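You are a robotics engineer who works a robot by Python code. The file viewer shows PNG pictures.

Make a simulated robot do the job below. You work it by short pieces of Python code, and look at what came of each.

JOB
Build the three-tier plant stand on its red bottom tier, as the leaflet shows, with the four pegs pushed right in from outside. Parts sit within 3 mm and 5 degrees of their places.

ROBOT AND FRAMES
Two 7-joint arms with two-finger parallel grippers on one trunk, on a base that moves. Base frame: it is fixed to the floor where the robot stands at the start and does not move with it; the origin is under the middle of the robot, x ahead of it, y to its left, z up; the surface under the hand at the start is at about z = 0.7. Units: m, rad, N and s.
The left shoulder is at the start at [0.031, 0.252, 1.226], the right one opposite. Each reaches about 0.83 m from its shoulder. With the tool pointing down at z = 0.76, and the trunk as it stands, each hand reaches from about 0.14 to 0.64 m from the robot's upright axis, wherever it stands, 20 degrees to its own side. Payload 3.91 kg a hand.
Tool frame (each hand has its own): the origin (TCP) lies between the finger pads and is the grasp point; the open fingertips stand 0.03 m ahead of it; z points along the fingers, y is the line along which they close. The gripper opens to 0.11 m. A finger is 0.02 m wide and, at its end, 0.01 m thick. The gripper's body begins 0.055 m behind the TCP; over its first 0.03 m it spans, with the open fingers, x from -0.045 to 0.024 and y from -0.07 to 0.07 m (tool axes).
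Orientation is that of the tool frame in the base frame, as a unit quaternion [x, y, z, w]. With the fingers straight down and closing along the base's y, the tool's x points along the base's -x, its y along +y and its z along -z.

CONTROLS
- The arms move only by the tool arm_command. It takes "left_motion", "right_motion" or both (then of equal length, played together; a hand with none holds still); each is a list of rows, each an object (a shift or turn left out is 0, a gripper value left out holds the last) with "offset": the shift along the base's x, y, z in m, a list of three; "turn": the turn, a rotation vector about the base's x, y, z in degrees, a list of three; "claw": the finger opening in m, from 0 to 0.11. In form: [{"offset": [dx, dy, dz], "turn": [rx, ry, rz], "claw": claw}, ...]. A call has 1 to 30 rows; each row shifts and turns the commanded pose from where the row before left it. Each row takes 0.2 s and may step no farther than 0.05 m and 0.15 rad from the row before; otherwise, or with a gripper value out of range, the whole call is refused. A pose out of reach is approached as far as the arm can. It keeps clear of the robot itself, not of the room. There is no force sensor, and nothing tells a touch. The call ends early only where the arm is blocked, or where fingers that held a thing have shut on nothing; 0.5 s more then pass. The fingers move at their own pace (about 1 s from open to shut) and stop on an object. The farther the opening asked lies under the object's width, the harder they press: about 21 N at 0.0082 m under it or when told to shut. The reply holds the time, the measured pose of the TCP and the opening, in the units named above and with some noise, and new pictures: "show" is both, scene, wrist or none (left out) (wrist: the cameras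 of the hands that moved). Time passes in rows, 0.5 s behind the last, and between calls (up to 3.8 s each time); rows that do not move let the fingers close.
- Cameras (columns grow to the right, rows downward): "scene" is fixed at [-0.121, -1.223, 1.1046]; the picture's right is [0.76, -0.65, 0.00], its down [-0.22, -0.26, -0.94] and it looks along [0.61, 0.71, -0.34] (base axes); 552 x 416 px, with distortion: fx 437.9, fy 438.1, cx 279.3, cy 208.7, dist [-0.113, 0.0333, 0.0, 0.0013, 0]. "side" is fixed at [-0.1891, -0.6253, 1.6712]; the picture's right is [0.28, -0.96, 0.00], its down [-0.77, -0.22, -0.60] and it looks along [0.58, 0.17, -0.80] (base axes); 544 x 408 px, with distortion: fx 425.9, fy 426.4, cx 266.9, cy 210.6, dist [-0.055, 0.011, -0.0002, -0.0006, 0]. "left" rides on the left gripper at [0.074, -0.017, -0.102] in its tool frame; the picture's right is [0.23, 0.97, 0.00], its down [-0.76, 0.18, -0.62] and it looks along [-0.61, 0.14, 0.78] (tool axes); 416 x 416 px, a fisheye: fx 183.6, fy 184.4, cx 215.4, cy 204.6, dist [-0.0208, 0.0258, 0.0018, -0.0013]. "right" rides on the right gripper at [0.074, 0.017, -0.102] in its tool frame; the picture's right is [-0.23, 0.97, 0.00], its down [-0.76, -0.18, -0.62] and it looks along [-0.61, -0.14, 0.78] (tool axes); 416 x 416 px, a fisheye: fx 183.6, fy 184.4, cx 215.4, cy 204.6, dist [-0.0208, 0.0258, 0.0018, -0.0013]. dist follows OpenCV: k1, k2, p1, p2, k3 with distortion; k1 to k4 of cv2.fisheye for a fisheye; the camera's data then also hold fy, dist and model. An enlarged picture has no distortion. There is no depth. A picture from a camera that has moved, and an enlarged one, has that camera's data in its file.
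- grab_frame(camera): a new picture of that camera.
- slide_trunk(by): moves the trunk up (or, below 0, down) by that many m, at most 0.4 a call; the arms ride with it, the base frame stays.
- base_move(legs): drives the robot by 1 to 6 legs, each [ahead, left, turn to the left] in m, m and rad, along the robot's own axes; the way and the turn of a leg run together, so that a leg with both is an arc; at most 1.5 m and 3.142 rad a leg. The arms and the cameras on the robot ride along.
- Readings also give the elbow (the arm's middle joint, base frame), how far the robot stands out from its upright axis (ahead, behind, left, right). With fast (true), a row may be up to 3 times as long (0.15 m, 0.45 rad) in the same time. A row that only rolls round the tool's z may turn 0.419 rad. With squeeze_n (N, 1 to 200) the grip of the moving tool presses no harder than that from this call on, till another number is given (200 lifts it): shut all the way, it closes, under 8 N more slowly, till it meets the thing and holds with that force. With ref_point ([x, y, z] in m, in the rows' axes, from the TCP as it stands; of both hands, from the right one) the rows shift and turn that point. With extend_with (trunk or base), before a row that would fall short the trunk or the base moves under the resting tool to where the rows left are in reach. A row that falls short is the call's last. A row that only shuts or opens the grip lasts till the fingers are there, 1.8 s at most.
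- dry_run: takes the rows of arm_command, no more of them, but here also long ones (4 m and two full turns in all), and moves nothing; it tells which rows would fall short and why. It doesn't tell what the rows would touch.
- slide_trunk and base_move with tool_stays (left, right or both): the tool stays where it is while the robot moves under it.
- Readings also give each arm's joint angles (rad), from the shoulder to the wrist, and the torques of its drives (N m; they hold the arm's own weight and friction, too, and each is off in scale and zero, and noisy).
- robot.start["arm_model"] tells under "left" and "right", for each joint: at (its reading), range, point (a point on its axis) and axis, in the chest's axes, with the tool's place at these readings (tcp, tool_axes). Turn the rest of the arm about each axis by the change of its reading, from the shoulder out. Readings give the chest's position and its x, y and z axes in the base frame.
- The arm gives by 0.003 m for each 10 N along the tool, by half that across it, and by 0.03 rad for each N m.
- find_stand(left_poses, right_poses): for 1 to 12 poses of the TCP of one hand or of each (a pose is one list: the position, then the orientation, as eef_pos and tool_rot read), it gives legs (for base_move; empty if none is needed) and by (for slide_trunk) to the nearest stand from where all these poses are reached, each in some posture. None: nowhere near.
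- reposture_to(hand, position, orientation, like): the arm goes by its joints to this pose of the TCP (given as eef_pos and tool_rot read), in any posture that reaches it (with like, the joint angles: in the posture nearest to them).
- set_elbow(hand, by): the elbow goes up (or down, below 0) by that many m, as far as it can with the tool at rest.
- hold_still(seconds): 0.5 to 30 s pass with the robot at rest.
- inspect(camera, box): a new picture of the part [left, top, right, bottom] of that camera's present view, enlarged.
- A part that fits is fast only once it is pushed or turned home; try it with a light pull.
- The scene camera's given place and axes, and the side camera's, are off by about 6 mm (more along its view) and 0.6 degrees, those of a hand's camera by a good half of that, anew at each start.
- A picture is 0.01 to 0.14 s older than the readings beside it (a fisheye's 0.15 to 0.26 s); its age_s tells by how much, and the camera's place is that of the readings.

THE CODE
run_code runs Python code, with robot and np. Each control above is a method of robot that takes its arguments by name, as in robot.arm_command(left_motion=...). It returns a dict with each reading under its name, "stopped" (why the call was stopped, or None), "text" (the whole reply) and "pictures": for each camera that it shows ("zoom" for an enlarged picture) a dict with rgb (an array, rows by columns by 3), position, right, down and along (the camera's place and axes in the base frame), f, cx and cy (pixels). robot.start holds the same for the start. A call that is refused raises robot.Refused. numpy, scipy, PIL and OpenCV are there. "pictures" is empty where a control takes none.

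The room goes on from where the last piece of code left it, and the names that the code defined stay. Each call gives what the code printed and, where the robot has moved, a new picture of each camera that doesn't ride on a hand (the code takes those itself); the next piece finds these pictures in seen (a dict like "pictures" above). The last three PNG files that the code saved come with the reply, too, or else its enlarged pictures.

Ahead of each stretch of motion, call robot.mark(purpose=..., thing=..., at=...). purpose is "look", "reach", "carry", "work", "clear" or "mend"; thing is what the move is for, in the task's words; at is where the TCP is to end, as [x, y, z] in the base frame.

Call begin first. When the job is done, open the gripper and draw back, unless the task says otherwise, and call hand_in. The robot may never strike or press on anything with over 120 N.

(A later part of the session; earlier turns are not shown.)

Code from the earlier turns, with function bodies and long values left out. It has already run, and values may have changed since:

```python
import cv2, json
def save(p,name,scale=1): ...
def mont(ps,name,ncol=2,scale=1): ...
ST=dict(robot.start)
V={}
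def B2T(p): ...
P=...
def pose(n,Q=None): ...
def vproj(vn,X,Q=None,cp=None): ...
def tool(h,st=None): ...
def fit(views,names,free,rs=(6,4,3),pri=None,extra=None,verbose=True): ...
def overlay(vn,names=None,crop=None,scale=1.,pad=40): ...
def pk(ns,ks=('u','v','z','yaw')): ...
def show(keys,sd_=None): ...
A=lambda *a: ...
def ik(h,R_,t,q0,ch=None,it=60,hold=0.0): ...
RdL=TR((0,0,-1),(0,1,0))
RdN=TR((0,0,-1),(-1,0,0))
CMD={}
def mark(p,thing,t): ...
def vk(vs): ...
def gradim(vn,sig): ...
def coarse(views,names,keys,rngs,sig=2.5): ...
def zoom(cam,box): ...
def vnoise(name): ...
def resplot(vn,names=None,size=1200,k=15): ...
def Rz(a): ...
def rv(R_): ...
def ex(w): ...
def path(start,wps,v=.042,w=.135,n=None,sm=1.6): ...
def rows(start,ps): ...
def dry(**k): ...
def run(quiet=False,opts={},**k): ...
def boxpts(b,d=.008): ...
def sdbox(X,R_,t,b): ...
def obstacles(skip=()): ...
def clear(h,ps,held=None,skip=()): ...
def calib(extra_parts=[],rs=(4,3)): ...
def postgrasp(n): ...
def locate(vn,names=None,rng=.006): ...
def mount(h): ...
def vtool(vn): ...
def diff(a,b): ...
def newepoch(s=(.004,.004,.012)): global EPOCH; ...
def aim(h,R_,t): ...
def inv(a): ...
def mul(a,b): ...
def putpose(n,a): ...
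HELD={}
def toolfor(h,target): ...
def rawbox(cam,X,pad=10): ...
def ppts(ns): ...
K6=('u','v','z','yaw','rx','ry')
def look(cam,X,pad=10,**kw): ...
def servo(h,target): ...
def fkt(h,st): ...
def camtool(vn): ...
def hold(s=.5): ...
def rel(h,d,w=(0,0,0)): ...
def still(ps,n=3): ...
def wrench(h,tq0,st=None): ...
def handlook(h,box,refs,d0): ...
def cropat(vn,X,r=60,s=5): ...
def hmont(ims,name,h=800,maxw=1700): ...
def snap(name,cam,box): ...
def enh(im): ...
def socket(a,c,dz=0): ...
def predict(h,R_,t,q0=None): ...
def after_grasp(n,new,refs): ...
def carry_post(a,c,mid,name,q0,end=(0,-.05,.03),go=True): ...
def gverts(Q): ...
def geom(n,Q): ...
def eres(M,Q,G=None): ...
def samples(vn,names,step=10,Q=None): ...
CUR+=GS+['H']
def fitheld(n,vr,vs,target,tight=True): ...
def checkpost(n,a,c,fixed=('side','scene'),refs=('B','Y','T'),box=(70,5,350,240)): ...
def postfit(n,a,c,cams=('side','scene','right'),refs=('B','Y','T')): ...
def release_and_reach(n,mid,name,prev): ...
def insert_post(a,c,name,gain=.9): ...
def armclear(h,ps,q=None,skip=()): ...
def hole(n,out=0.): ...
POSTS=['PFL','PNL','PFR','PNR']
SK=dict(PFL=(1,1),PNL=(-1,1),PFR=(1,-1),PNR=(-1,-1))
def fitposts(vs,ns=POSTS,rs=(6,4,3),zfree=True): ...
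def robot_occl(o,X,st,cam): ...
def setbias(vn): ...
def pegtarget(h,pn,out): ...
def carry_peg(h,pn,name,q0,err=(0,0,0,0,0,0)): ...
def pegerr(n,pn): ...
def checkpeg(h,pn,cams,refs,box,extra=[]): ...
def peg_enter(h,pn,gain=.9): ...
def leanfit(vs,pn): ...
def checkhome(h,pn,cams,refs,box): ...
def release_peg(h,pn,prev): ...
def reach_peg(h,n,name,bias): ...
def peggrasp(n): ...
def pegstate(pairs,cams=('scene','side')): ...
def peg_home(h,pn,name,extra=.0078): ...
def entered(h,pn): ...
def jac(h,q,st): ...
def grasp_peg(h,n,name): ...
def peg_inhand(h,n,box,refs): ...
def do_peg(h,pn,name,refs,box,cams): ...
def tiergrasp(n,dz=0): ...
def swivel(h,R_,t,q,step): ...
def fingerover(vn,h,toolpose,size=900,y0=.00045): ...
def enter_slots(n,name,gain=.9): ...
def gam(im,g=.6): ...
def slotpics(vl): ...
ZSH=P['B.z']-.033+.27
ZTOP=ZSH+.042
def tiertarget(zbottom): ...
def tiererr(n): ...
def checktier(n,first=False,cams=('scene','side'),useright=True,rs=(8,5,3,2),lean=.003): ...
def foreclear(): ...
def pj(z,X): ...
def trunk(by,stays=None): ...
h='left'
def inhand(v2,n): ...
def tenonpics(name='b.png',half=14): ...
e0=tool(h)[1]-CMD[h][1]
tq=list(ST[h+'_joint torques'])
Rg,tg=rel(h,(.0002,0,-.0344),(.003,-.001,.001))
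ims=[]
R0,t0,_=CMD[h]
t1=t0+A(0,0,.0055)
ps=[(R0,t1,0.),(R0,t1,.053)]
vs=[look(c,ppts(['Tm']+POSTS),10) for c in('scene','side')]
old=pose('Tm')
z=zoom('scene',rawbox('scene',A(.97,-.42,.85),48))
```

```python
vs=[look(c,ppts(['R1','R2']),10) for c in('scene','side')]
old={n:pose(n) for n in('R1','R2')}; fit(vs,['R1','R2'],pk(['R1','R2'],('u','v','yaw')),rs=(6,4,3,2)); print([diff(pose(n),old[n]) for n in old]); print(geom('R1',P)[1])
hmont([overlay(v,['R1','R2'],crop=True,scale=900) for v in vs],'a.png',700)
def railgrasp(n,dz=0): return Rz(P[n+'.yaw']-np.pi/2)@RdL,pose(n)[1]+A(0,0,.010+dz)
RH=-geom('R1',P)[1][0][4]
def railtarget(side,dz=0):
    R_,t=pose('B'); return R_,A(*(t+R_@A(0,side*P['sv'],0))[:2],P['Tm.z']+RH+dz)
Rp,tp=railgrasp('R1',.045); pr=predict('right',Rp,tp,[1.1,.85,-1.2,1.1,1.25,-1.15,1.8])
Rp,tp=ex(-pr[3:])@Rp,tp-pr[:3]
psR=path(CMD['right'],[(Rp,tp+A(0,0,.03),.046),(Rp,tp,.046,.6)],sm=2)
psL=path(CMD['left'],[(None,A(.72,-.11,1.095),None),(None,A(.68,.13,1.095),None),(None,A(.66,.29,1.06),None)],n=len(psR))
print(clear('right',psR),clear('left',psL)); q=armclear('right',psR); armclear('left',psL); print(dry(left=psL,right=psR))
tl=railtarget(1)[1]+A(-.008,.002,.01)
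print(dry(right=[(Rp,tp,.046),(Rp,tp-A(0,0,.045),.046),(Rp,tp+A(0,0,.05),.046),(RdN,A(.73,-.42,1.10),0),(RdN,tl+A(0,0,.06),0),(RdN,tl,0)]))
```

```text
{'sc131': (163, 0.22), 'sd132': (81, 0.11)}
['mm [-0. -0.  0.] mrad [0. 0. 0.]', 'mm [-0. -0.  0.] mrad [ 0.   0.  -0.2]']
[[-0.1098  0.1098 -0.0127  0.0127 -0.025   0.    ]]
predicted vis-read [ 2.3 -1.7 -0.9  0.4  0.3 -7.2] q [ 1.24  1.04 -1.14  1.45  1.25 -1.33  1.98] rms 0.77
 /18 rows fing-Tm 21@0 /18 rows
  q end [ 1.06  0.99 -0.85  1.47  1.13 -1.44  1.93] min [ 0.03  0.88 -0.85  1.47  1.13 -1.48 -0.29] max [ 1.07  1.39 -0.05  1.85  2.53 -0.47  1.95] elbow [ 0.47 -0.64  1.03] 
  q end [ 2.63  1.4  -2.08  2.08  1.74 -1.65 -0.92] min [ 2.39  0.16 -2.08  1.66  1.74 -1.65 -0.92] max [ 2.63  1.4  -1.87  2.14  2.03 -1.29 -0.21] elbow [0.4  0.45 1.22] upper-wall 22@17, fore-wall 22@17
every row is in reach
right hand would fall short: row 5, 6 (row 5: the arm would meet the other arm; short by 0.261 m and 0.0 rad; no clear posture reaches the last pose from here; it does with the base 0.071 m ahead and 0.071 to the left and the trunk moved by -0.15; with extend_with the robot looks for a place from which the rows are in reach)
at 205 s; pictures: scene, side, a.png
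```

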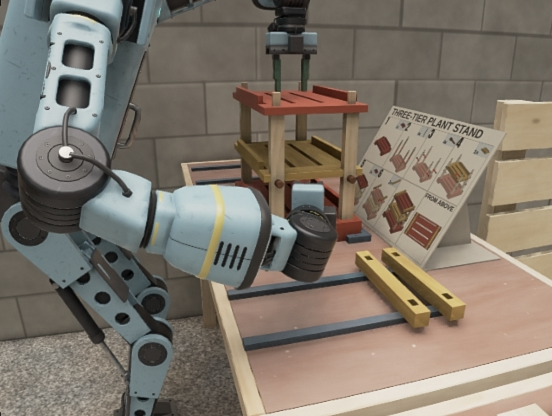

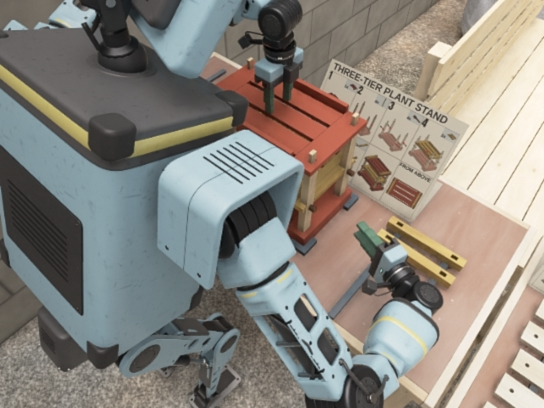

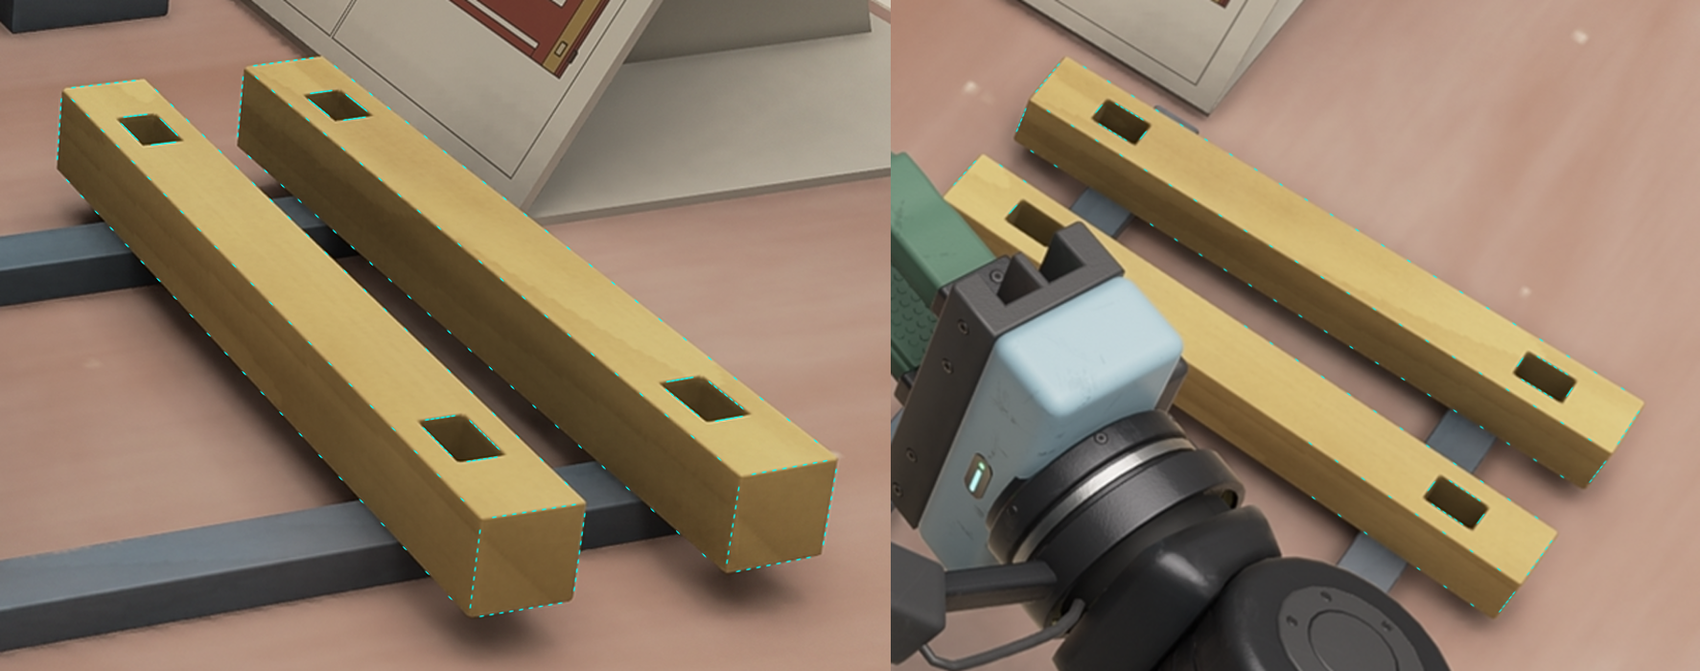

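```python
LP=A(.83,.27,1.06)
psL=path(CMD['left'],[(None,A(.725,-.11,1.095),None),(None,A(.79,.13,1.095),None),(None,LP,None)],n=len(psR))
print(clear('left',psL)); armclear('left',psL)
Lp=(CMD['left'][0],LP,.053)
print(dry(left=[(Lp[0],A(.725,-.11,1.095),.053)]+[Lp]*5,right=[(Rp,tp,.046),(Rp,tp-A(0,0,.045),.046),(Rp,tp+A(0,0,.05),.046),(RdN,A(.73,-.42,1.10),0),(RdN,tl+A(0,0,.06),0),(RdN,tl,0)]))
ps_=path((Rp,tp,0),[(RdN,A(.76,-.45,1.09),0),(RdN,tl+A(0,0,.06),0),(RdN,tl,0)]); armclear('right',ps_,q)
```

```text
fing-Tm 21@0 /18 rows
  q end [ 2.39  0.9  -2.04  1.41  1.85 -1.49 -1.14] min [ 2.39  0.16 -2.04  1.41  1.85 -1.5  -1.14] max [ 2.47  0.9  -1.87  1.75  2.03 -1.29 -0.21] elbow [0.54 0.37 1.26] 
every row is in reach
  q end [ 1.86 -0.27 -1.3   1.16  1.36 -1.8   1.39] min [ 1.07 -0.27 -1.3   1.15  1.14 -2.01  0.83] max [ 1.94  1.04 -0.83  1.84  1.56 -1.46  1.91] elbow [ 0.64 -0.26  1.16]
at 205 s; pictures: scene, side
```

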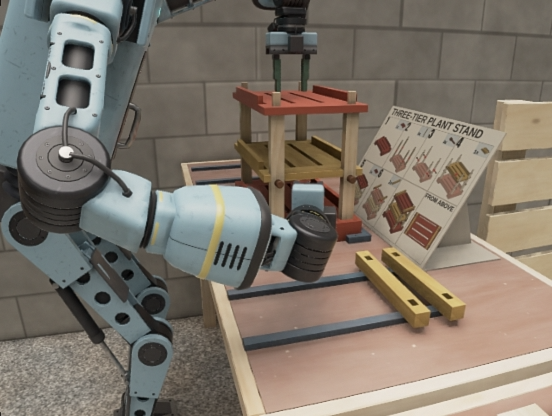

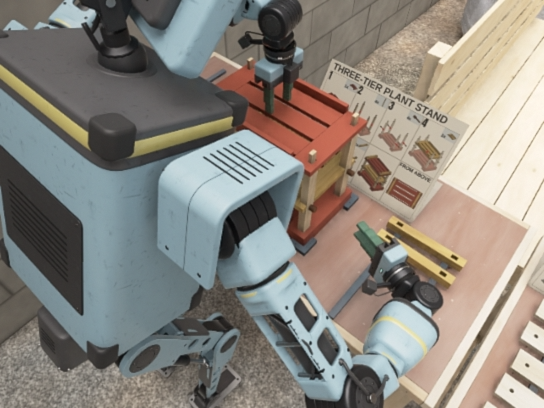

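```python
mark('reach','first yellow rail',tp-A(0,0,.045))
r=run(left=still(psL,1),right=still(psR,1)); h='right'
print('elbows',B2T(ST['left_elbow']),B2T(ST['right_elbow']))
vr=handlook('right',[90,10,330,290],['R1','R2'],pr[:3]); print('to grasp',diff(vtool(vr),railgrasp('R1')))
save(overlay(vr,['R1','R2'],crop=True,scale=1000),'a.png')
```

```text
left t=209.6 pos [0.829  0.2679 1.0567] err mm [-1.  -2.1 -3.3] mrad [-1.  -0.6  0.8] gap 0.0528 
   q [2.398, 0.902, -2.047, 1.426, 1.852, -1.487, -1.134] tq [15.44, -5.3, 6.17, -3.49, -0.19, -0.19, 0.0] chest [ 0.3123 -0.1233  1.1865]
right t=209.6 pos [ 0.7673 -0.5623  0.7935] err mm [0.1 1.3 0.5] mrad [-2.3 -0.3  8.7] gap 0.0457 
   q [1.011, 0.969, -0.771, 1.485, 1.093, -1.48, 1.92] tq [14.19, 9.16, 6.59, 3.32, -0.04, -0.04, 0.1] chest [ 0.3123 -0.1233  1.1865]
elbows [0.5388 0.372  1.2655] [ 0.4706 -0.6364  1.0238]
{'r133': (135, 0.44)}
r133.0=-0.4(0.6), r133.1=-2.0(0.4), r133.2=-0.3(0.2), r133.3=-4.2(2.6), r133.4=-9.7(3.7), r133.5=-5.3(0.7)
vis-read mm [ 1.2 -2.7 -1.8] mrad [-1.7 -7.7 -5.6] vis-cmd mm [ 1.3 -1.4 -1.3] mrad [-4.1 -8.   3.1]
to grasp mm [-1.   0.3 44.6] mrad [-4.5 -8.3 10.3]
at 210 s; pictures: scene, side, a.png
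```

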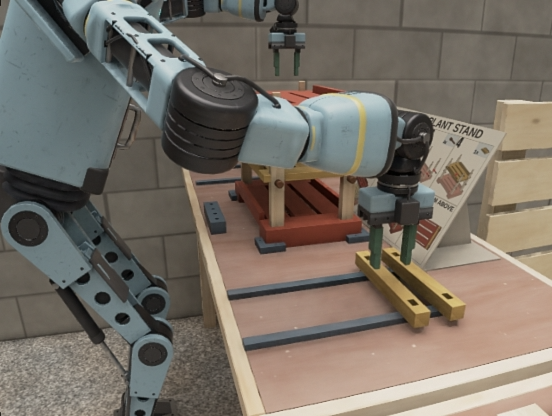

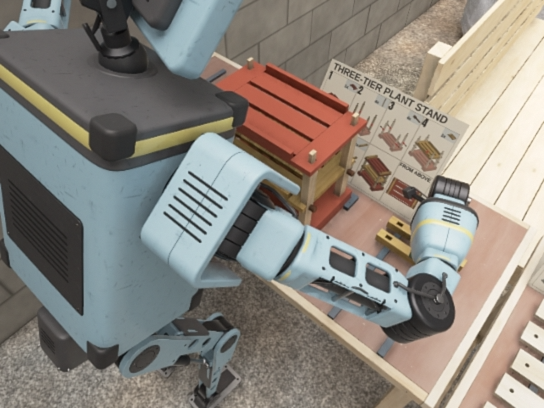

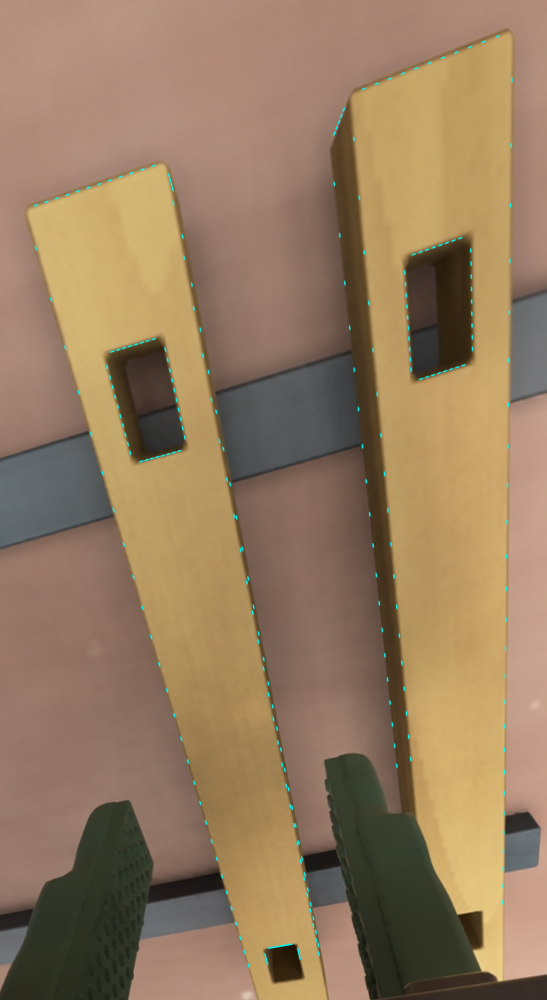

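```python
Rg,tg=rel(h,(.0008,-.0003,-.0445),(.002,.001,-.007))
ps=path(CMD[h],[(Rg,tg,None,.45)],sm=1.2)+[(Rg,tg,0.)]
r=run(right=ps)
vr=handlook('right',[90,10,330,290],['R2'],pr[:3])
putpose('Ra',pose('R1')); CUR.remove('R1'); CUR.append('Ra'); V[vr]['parts']=list(CUR)
HELD[h]=('Ra',*mul(inv(vtool(vr)),pose('Ra'))); HELD[h]=inhand(vr,'Ra'); print(HELD[h][2],rv(HELD[h][1]@np.diag([1,-1,-1])))
save(overlay(vr,['Ra','R2'],crop=True,scale=1000),'a.png')
```

```text
right t=211.5 pos [ 0.7661 -0.5637  0.7469] err mm [-1.8  0.2 -1.6] mrad [-4.3 -1.3  6.8] gap 0.025 
   q [0.972, 0.909, -0.787, 1.377, 1.049, -1.395, 1.881] tq [14.87, 8.11, 6.47, 3.28, -0.05, -0.05, 0.12] chest [ 0.3123 -0.1232  1.1865]
{'r134': (72, 0.27)}
r134.0=0.7(0.4), r134.1=-2.7(0.6), r134.2=-1.3(0.2), r134.3=8.9(4.3), r134.4=-8.6(3.5), r134.5=-2.5(1.4)
vis-read mm [ 3.3 -2.5 -2.7] mrad [ 9.3 -8.3 -2.8] vis-cmd mm [ 1.5 -2.3 -4.4] mrad [ 4.9 -9.6  4. ]
{'r134': (55, 0.35)}
in-hand change mm [ 0.2 -0.2 -0.6] mrad [-1.3 -1.5  0. ]
[0.0006 0.0001 0.0077] [ 0.0071 -0.008   0.0042]
at 212 s; pictures: scene, side, a.png
```

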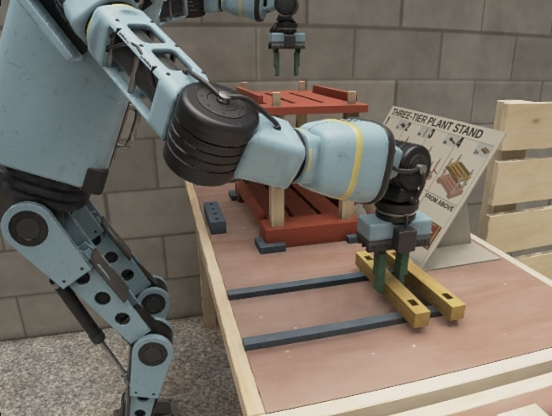

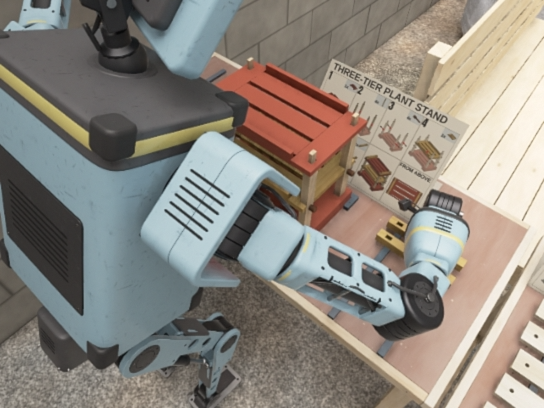

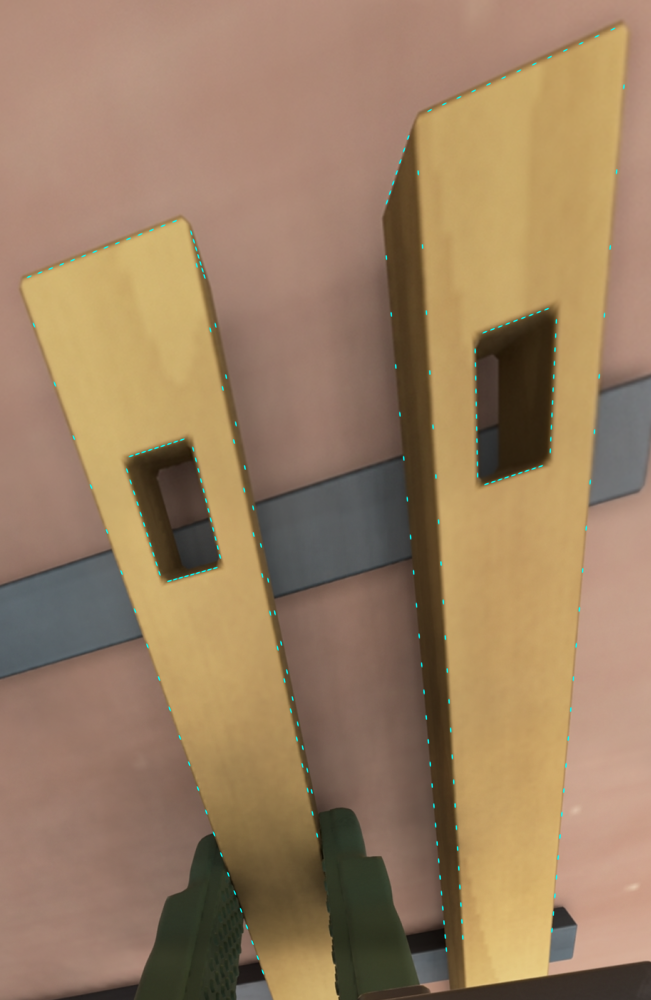

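```python
HELD[h]=('Ra',np.diag([1.,-1,-1]),A(.0005,0,.0088))
def railtarget(side,dz=0):
    R_,t=pose('B'); return R_@Rz(np.pi),A(*(t+R_@A(0,side*P['sv'],0))[:2],P['Tm.z']+RH+dz)
HOV=ZTOP+.0004-P['Tm.z']; print(HOV)
Rv,tv=toolfor(h,railtarget(1,HOV+.008)); pr2=predict(h,Rv,tv,[1.86,-.27,-1.3,1.16,1.36,-1.8,1.39])
Re,te=ex(-pr2[3:])@Rv,tv-pr2[:3]+A(0,0,.001); print(te)
R0,t0,_=CMD[h]
def armdist(h,ps):
    q=np.array(ST[h+'_joint angles']); ob=[o for o in obstacles(('Ra','Rb')) if o[0] in POSTS+['Tm']]; out=[]
    for R_,t,g in ps:
        q,e,pts=ik(h,R_,t,q); X=np.r_[np.linspace(pts[1],pts[3],12),np.linspace(pts[3],pts[5],12)]
        out.append((min(sdbox(X,Rb,tb_,bx).min() for n,Rb,tb_,bx in ob),pts[3][2],q[5],q[1]))
    return np.array(out)
for um,zm in((.76,1.09),(.72,1.10),(.70,1.11)):
    ps=path(CMD[h],[(None,t0+A(0,0,.04),None,.5),(Re,A(um,-.47,zm),None),(Re,te+A(0,-.02,.025),None),(Re,te,None,.3)],sm=2.5)
    o=armdist(h,ps+[(Re,te-A(0,0,.04),0)]); print(um,zm,o[:,0].min().round(3),o[-1].round(3),o[:,2].min(),clear(h,ps,HELD[h],skip=('Ra',)),dry(right=ps))
```

```text
0.02689122048020587
predicted vis-read [ 7.7 -1.7 -1.  -2.8 -1.  -7.8] q [ 1.93 -0.28 -1.25  1.12  1.39 -1.85  1.38] rms 0.77
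[0.7245 0.0322 1.0681]
Traceback (most recent call last):
  File "code111", line 16, in <module>
    o=armdist(h,ps+[(Re,te-A(0,0,.04),0)]); print(um,zm,o[:,0].min().round(3),o[-1].round(3),o[:,2].min(),clear(h,ps,HELD[h],skip=('Ra',)),dry(right=ps))
                                                                                                                                           ~~~^^^^^^^^^^
  File "code20", line 47, in dry
    def dry(**k): return robot.dry_run(**{h+'_motion':rows(CMD[h],ps) for h,ps in k.items()})['text']
                         ~~~~~~~~~~~~~^^^^^^^^^^^^^^^^^^^^^^^^^^^^^^^^^^^^^^^^^^^^^^^^^^^^^^^
Refused: the rows must be a list of 1 to 30 entries
at 212 s; pictures: none, as the robot has not moved
```

```python
for um,zm in((.76,1.09),(.72,1.09),(.70,1.10)):
    ps=path(CMD[h],[(None,t0+A(0,0,.04),None,.6),(Re,A(um,-.46,zm),None),(Re,te+A(0,-.02,.02),None),(Re,te,None,.4)],sm=2.5,n=29)
    o=armdist(h,ps+[(Re,te-A(0,0,.04),0)]); print(um,zm,o[:,0].min().round(3),o[-1].round(3),o[:,2].min(),clear(h,ps,HELD[h],skip=('Ra',)),dry(right=ps))
    print(max(np.linalg.norm(x['offset']) for x in rows(CMD[h],ps)),max(np.radians(np.linalg.norm(x['turn'])) for x in rows(CMD[h],ps)))
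```

```text
0.76 1.09 0.136 [ 0.136  1.155 -1.794 -0.261] -2.00713 held-PFL 11@28, held-PNL 11@28, held-table 20@0, fing-table 24@0 /29 rows every row is in reach
0.0418052963011926 0.1343741666824048
0.72 1.09 0.138 [ 0.138  1.157 -1.786 -0.259] -2.00713 held-PFL 11@28, held-PNL 11@28, held-table 20@0, fing-table 24@0 /29 rows every row is in reach
0.041760206858988784 0.13422923633246395
0.7 1.1 0.141 [ 0.141  1.161 -1.773 -0.256] -2.00713 held-PFL 11@28, held-PNL 11@28, held-table 20@0, fing-table 24@0 /29 rows every row is in reach
0.04178645842667786 0.13431361637146472
at 212 s; pictures: scene, side
```

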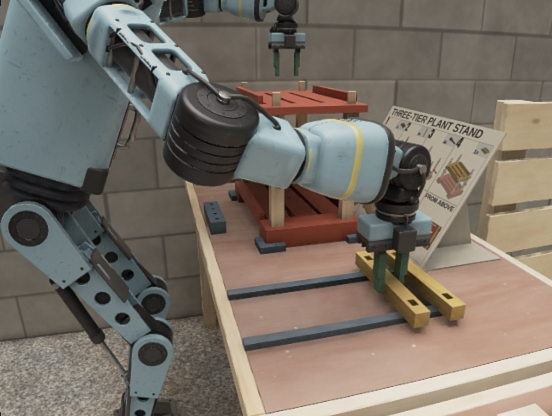

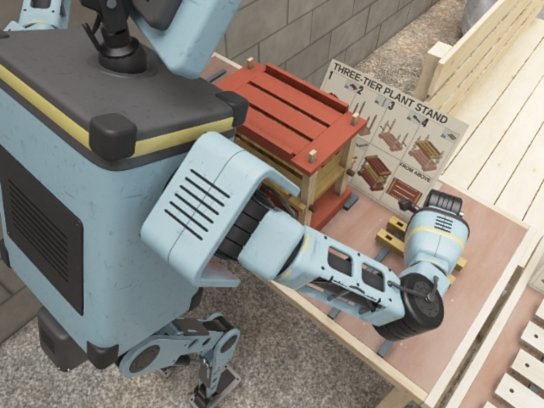

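```python
mark('carry','first yellow rail',te-A(0,0,.036))
ps=path(CMD[h],[(None,t0+A(0,0,.04),None,.6),(Re,A(.73,-.46,1.095),None),(Re,te+A(0,-.02,.022),None),(Re,te,None,.4)],sm=2.5,n=29)
r=run(right=still(ps,1)); print('elbow',B2T(ST['right_elbow']))
ST['off_right']=pr2[:3].copy(); ST['rot_right']=ex(pr2[3:])
putpose('Ra',mul((ST['rot_right']@tool(h)[0],tool(h)[1]+ST['off_right']),HELD[h][1:]))
ims=[robot.grab_frame(camera=c)['pictures'][c]['rgb'] for c in('left','right')]; mont(ims,'a.png',scale=2)
```

```text
right t=217.6 pos [0.7248 0.031  1.0686] err mm [ 0.2 -1.2  0.5] mrad [ 1.1 -0.1  5. ] gap 0.025 
   q [2.07, -0.244, -1.452, 1.143, 1.632, -1.695, 1.401] tq [18.93, 1.25, 7.11, 0.37, -0.01, 0.05, 0.19] chest [ 0.3113 -0.1231  1.1872]
elbow [ 0.6427 -0.2626  1.2164]
at 218 s; pictures: scene, side, a.png
```

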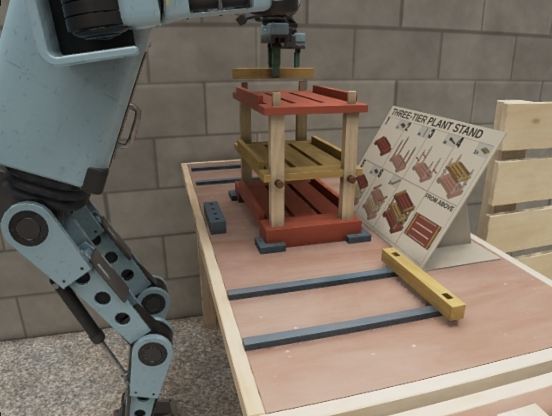

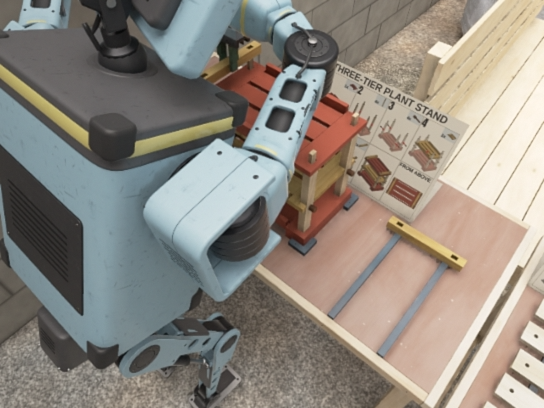

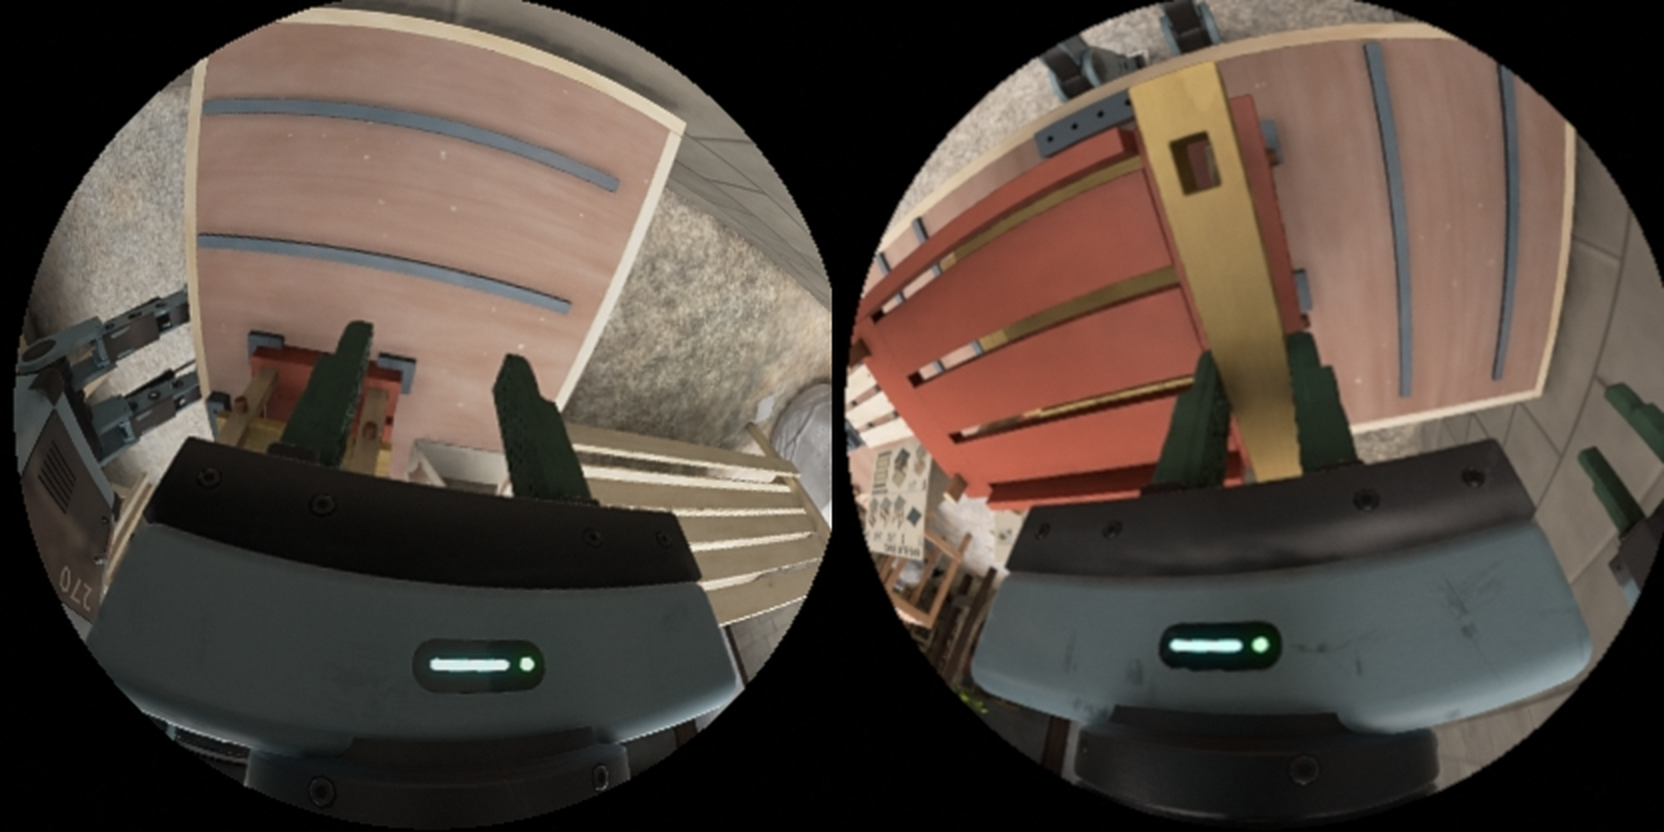

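```python
def railerr(n,side):
    R_,t=pose(n); Rb=pose('B')[0]; out={}
    for pn in POSTS:
        a,c=SK[pn]
        if c!=side: continue
        X=t+R_@A(-a*P['su'],0,-RH); Rp,tp=pose(pn); ax=tp+Rp[:,2]*(X[2]-tp[2]); out[pn]=(np.r_[((X-ax)@Rb)[:2],X[2]-P['Tm.z']]*1000).round(1)
    print(n,'vs target',diff((R_,t),railtarget(side)),out); return np.array(list(out.values()))
def checkrail(n,side,first=False,held=True):
    h='right'; ps_=[p for p in POSTS if SK[p][1]==side]
    if held: putpose(n,mul((ST['rot_right']@tool(h)[0],tool(h)[1]+ST['off_right']),HELD[h][1:]))
    vs=[look(c,ppts([n,'Tm']),14) for c in('scene','side')]
    if first: g=np.arange(-.006,.0061,.001); coarse(vs,[n],pk([n],('u','v','z')),[g,g,g])
    fit(vs,[n],pk([n],K6),rs=(8,5,3,2),pri={k:(P[k],.003 if k[-2:] in('.u','.v','.z') else .01) for k in pk([n],K6)},verbose=False); print('fixed cams only'); railerr(n,side)
    vr=look(h,[30,15,260,260])
    for k in range(3): P['%s.%d'%(vr,k)]=float(ST['off_right'][k]); P['%s.%d'%(vr,k+3)]=float(rv(ST['rot_right'])[k])
    if first: g=np.arange(-.004,.0041,.001); coarse([vr],['Tm',n],vk([vr])[:3],[g,g,g],sig=3.5)
    fit([vr],['Tm'],vk([vr]),rs=(14,10,6,4),pri={k:(P[k],.003 if k[-1] in '012' else .006) for k in vk([vr])},verbose=False); vs.append(vr)
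    pri={k:(P[k],.002 if k[-1] in '012' else .005) for k in vk(vs)}; pri.update({k:(P[k],.003 if k[-2:] in('.u','.v','.z') else .01) for k in pk([n],K6)})
    sd_=fit(vs,[n,'Tm']+POSTS,pk([n],K6)+vk(vs),rs=(10,6,4,3,2),pri=pri); print('sd',[round(float(sd_[k])*1000,2) for k in pk([n],K6)]); e=railerr(n,side)
    if held:
        HELD[h]=(n,*mul(inv(vtool(vr)),pose(n))); setbias(vr); ST['rot_right']=vtool(vr)[0]@tool(h)[0].T; print('vis-read',diff(vtool(vr),tool(h)),'held',HELD[h][2],rv(HELD[h][1]@np.diag([1,-1,-1])))
    hmont([overlay(v,[n,'Tm']+ps_,crop=True,scale=1000) for v in vs[:2]],'a.png',420); save(overlay(vr,[n,'Tm'],crop=True,scale=1000),'b.png')
    X=tool(h)[1]+tool(h)[0]@A(.08,0,.015); save(cv2.resize(gam(zoom(h,rawbox(h,X,26))['rgb']),None,fx=1.5,fy=1.5,interpolation=cv2.INTER_CUBIC),'c.png')
    return vs,e
vs,e=checkrail('Ra',1,True)
```

```text
fixed cams only
Ra vs target mm [-0.1  0.3 36. ] mrad [-2.9  3.8  3.8] {'PFL': array([-0.7,  0.4, 35.7]), 'PNL': array([-0.8, -0.4, 36.3])}
{'sc135': (291, 0.43), 'sd136': (137, 0.43), 'r137': (149, 0.35)}
sd [0.13, 0.24, 0.14, 2.67, 7.56, 1.68]
Ra vs target mm [-1.1 -0.2 36.2] mrad [-4.8  5.7  5.8] {'PFL': array([-1.8, -0. , 35.8]), 'PNL': array([-1.8, -1.2, 36.7])}
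vis-read mm [ 6.6 -2.2 -0.1] mrad [-2.3 -1.8 -4.7] held [0.0007 0.0015 0.0099] [0.0065 0.0065 0.0022]
at 218 s; pictures: a.png, b.png, c.png
```

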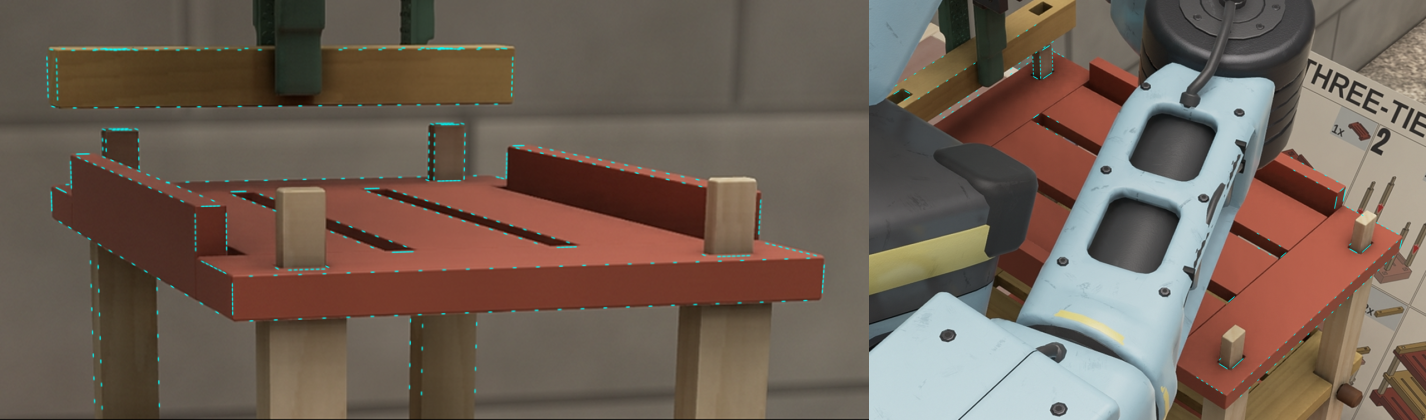

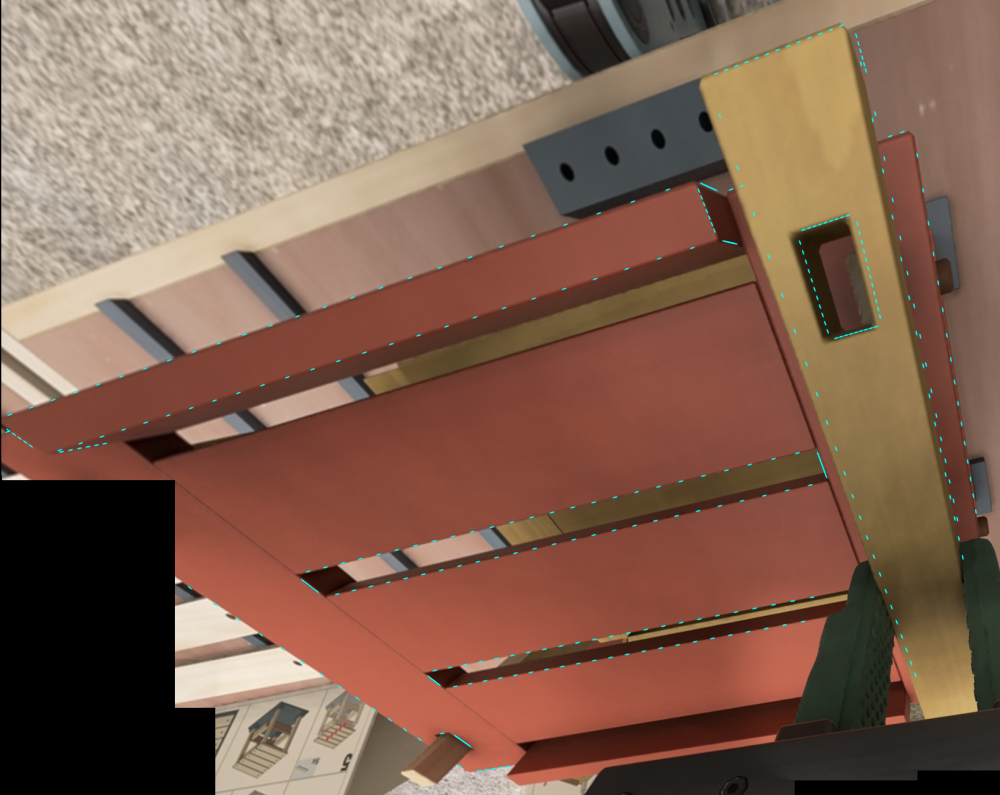

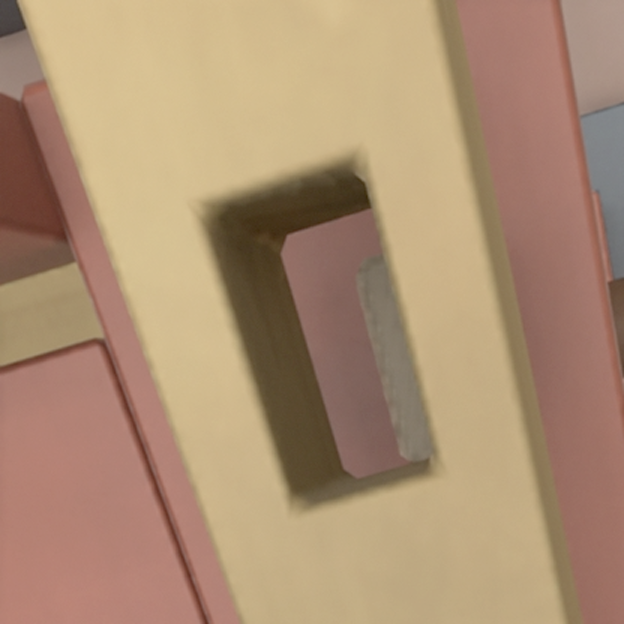

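```python
def thru(vr,n,pn,size=700):
    R_,t=pose(n); Rp,tp=pose(pn); ztop=geom(pn,P)[1][:,5].max()
    def rect(a,b,z,x0=0): c=[(x0-a,-b,z),(x0+a,-b,z),(x0+a,b,z),(x0-a,b,z)]; return np.array(c)
    L=[(rect(.0088,.0059,0,P['su'])@R_.T+t,(0,255,255)),(rect(.0088,.0059,-RH,P['su'])@R_.T+t,(0,120,255)),(rect(P['ta'],P['tb'],ztop)@Rp.T+tp,(0,255,0))]
    uv=vproj(vr,L[0][0]); l,tp_=np.maximum(uv.min(0)-110,0).astype(int); r_,b=(uv.max(0)+110).astype(int); im=V[vr]['rgb'][tp_:b,l:r_]; s=size/im.shape[1]
    im=cv2.resize((255*(im/255.)**.7).astype(np.uint8),None,fx=s,fy=s,interpolation=cv2.INTER_CUBIC)
    for X,c in L: cv2.polylines(im,[((vproj(vr,X)-[l,tp_]+.5)*s).astype(np.int32)],True,c,1,cv2.LINE_AA)
    return im
def railfit(vs,n,side):
    h='right'; vr=vs[-1]
    for k in range(3): P['%s.%d'%(vr,k)]=float(ST['off_right'][k]); P['%s.%d'%(vr,k+3)]=float(rv(ST['rot_right'])[k])
    putpose(n,mul(vtool(vr),HELD[h][1:]))
    g=np.arange(-.005,.0051,.001); print(coarse([vr],['Tm'],vk([vr])[:3],[g,g,g[2:-2]],sig=3.5))
    putpose(n,mul(vtool(vr),HELD[h][1:]))
    sd_=fit([vr],['Tm']+POSTS,vk([vr]),rs=(14,10,6,4,3),pri={k:(P[k],.003 if k[-1] in '012' else .006) for k in vk([vr])}); show(vk([vr]),sd_)
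    hh=inhand(vr,n); print('hand cam only',hh[2],rv(hh[1]@np.diag([1,-1,-1]))); railerr(n,side)
    pri={k:(P[k],.002 if k[-1] in '012' else .005) for k in vk(vs)}; pri.update({k:(P[k],.003 if k[-2:] in('.u','.v','.z') else .01) for k in pk([n],K6)})
    sd_=fit(vs,[n,'Tm']+POSTS,pk([n],K6)+vk(vs),rs=(6,4,3,2),pri=pri); print('sd',[round(float(sd_[k])*1000,2) for k in pk([n],K6)]); return railerr(n,side)
HELD[h]=('Ra',np.diag([1.,-1,-1]),A(.0005,0,.0088)); ST['off_right']=pr2[:3].copy(); ST['rot_right']=ex(pr2[3:])
e=railfit(vs,'Ra',1); vr=vs[-1]
save(overlay(vs[1],['Ra','PFL'],crop=True,scale=1000),'a.png'); save(overlay(vr,['Ra','Tm'],crop=True,scale=1000),'b.png'); save(thru(vr,'Ra','PNL'),'c.png')
```

```text
(np.float64(675.0832771388086), (np.float64(0.0), np.float64(-0.001), np.float64(0.001)))
{'r137': (132, 0.4)}
r137.0=6.7(0.4), r137.1=-2.4(0.2), r137.2=0.2(0.3), r137.3=-2.5(0.9), r137.4=-1.9(2.0), r137.5=-4.3(0.4)
{'r137': (52, 0.61)}
in-hand change mm [-0.  -0.   0.5] mrad [-1.9 -0.8 -4.7]
hand cam only [ 0.0005 -0.      0.0083] [ 0.0019 -0.0008  0.0047]
Ra vs target mm [-0.8 -1.8 37.9] mrad [ 0.1 -1.   3.3] {'PFL': array([-1.3, -1.7, 38. ]), 'PNL': array([-1.4, -2.4, 37.8])}
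{'sc135': (292, 0.41), 'sd136': (138, 0.51), 'r137': (190, 0.41)}
sd [0.13, 0.16, 0.14, 1.56, 4.56, 1.82]
Ra vs target mm [-0.9 -1.7 37.2] mrad [12.5  1.7  2.7] {'PFL': array([-1.5, -1.4, 37.1]), 'PNL': array([-1.5, -2. , 37.4])}
at 218 s; pictures: a.png, b.png, c.png
```

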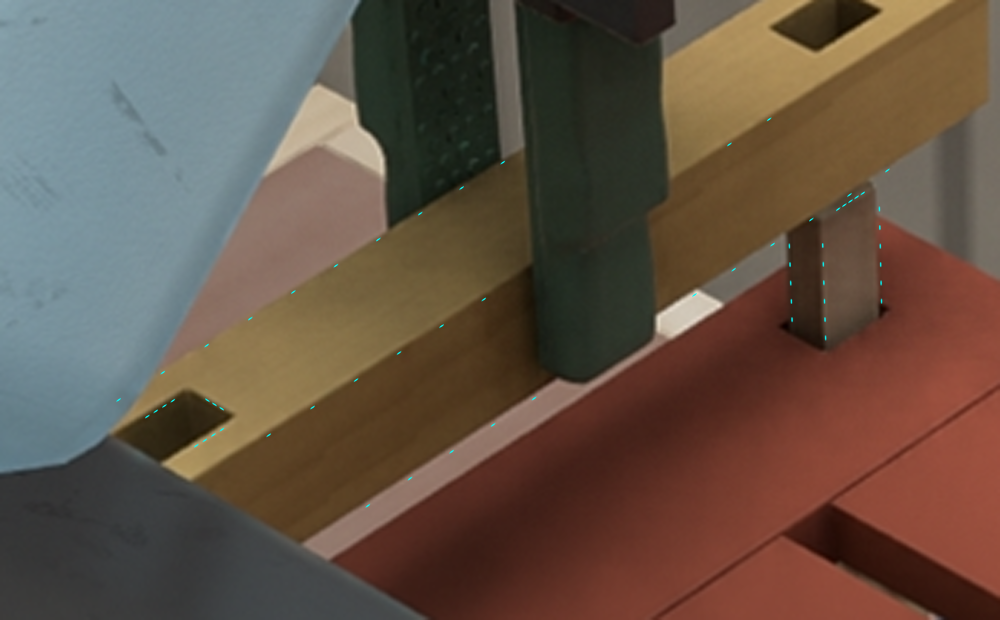

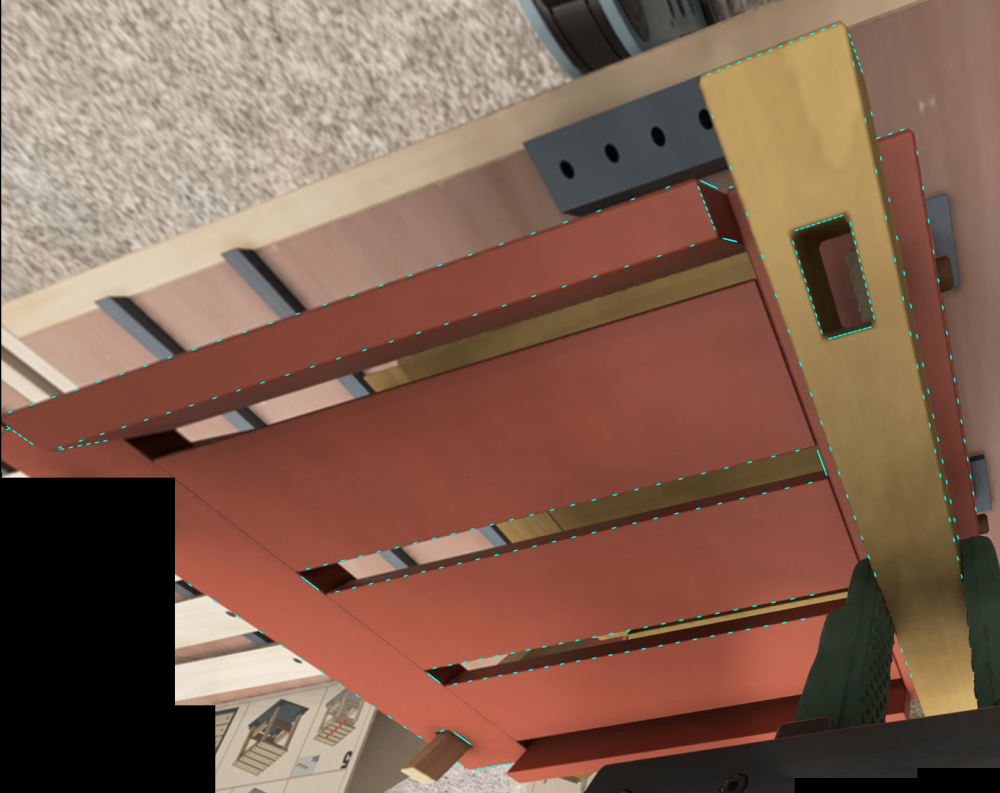

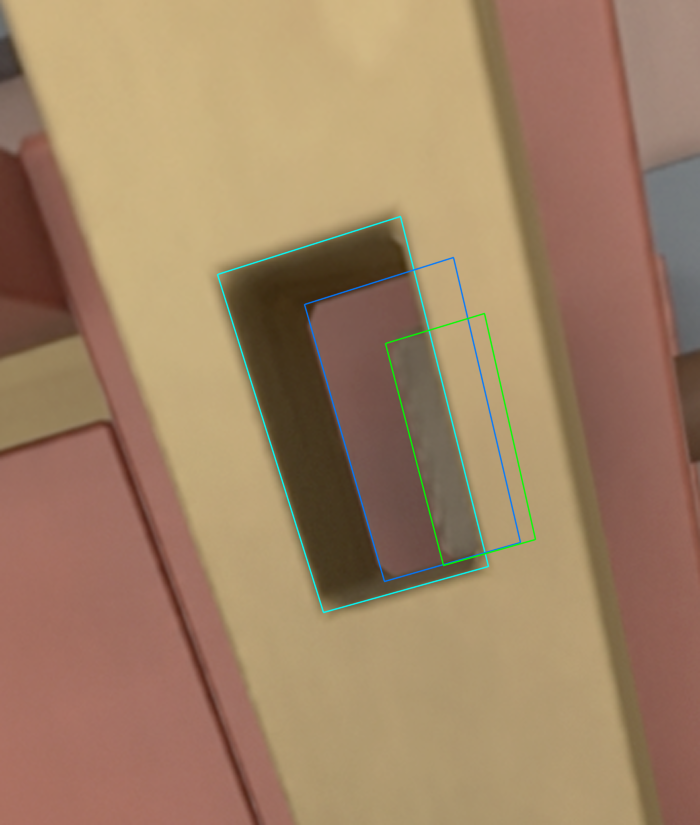

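```python
def checkrail(n,side):
    h='right'; putpose(n,mul((ST['rot_right']@tool(h)[0],tool(h)[1]+ST['off_right']),HELD[h][1:]))
    vs=[look(c,ppts([n,'Tm']),14) for c in('scene','side')]+[look(h,[30,15,260,260] if side>0 else [140,15,380,260])]; vr=vs[-1]
    e=railfit(vs,n,side); setbias(vr); ST['rot_right']=vtool(vr)[0]@tool(h)[0].T
    hmont([overlay(v,[n,'Tm']+POSTS,crop=True,scale=1000) for v in vs[:2]],'a.png',600); hmont([overlay(vr,[n,'Tm'],crop=True,scale=1000),thru(vr,n,'PNL' if side>0 else 'PNR')],'b.png',750); return vs,e
setbias(vr); ST['rot_right']=vtool(vr)[0]@tool(h)[0].T
Rg,tg=rel(h,(.001,.0017,-.0073),(0,0,-.002))
r=run(right=still(path(CMD[h],[(Rg,tg+A(0,0,.003),None,.08),(Rg,tg,None,.05)],sm=.6),1))
vs,e=checkrail('Ra',1)
```

```text
right t=219.1 pos [0.7237 0.0341 1.0612] err mm [-1.9  0.1  0.4] mrad [ 1.1 -0.1  7. ] gap 0.025 
   q [2.056, -0.251, -1.461, 1.138, 1.621, -1.684, 1.4] tq [18.99, 0.94, 6.71, -0.42, -0.05, -0.08, 0.1] chest [ 0.3114 -0.1231  1.1872]
(np.float64(667.8401649766023), (np.float64(-0.001), np.float64(0.001), np.float64(-0.001)))
{'r140': (136, 0.36)}
r140.0=5.0(0.4), r140.1=-0.8(0.2), r140.2=-1.2(0.2), r140.3=-1.8(1.0), r140.4=-3.5(2.3), r140.5=-5.9(0.4)
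{'r140': (51, 0.52)}
in-hand change mm [-0.  -0.   0.4] mrad [-1.6 -0.1 -4.4]
hand cam only [ 0.0005 -0.      0.0084] [ 0.0016 -0.0001  0.0044]
Ra vs target mm [-0.5  2.  28.2] mrad [ 1.2 -1.5  3.3] {'PFL': array([-1.1,  2.1, 28.4]), 'PNL': array([-1.1,  1.4, 28.1])}
{'sc138': (294, 0.45), 'sd139': (127, 0.34), 'r140': (193, 0.43)}
sd [0.13, 0.15, 0.14, 1.6, 5.37, 1.8]
Ra vs target mm [-0.4  2.  28.1] mrad [9.7 2.2 2.2] {'PFL': array([-1. ,  2.3, 27.9]), 'PNL': array([-1.1,  1.7, 28.2])}
at 219 s; pictures: scene, side, a.png, b.png
```

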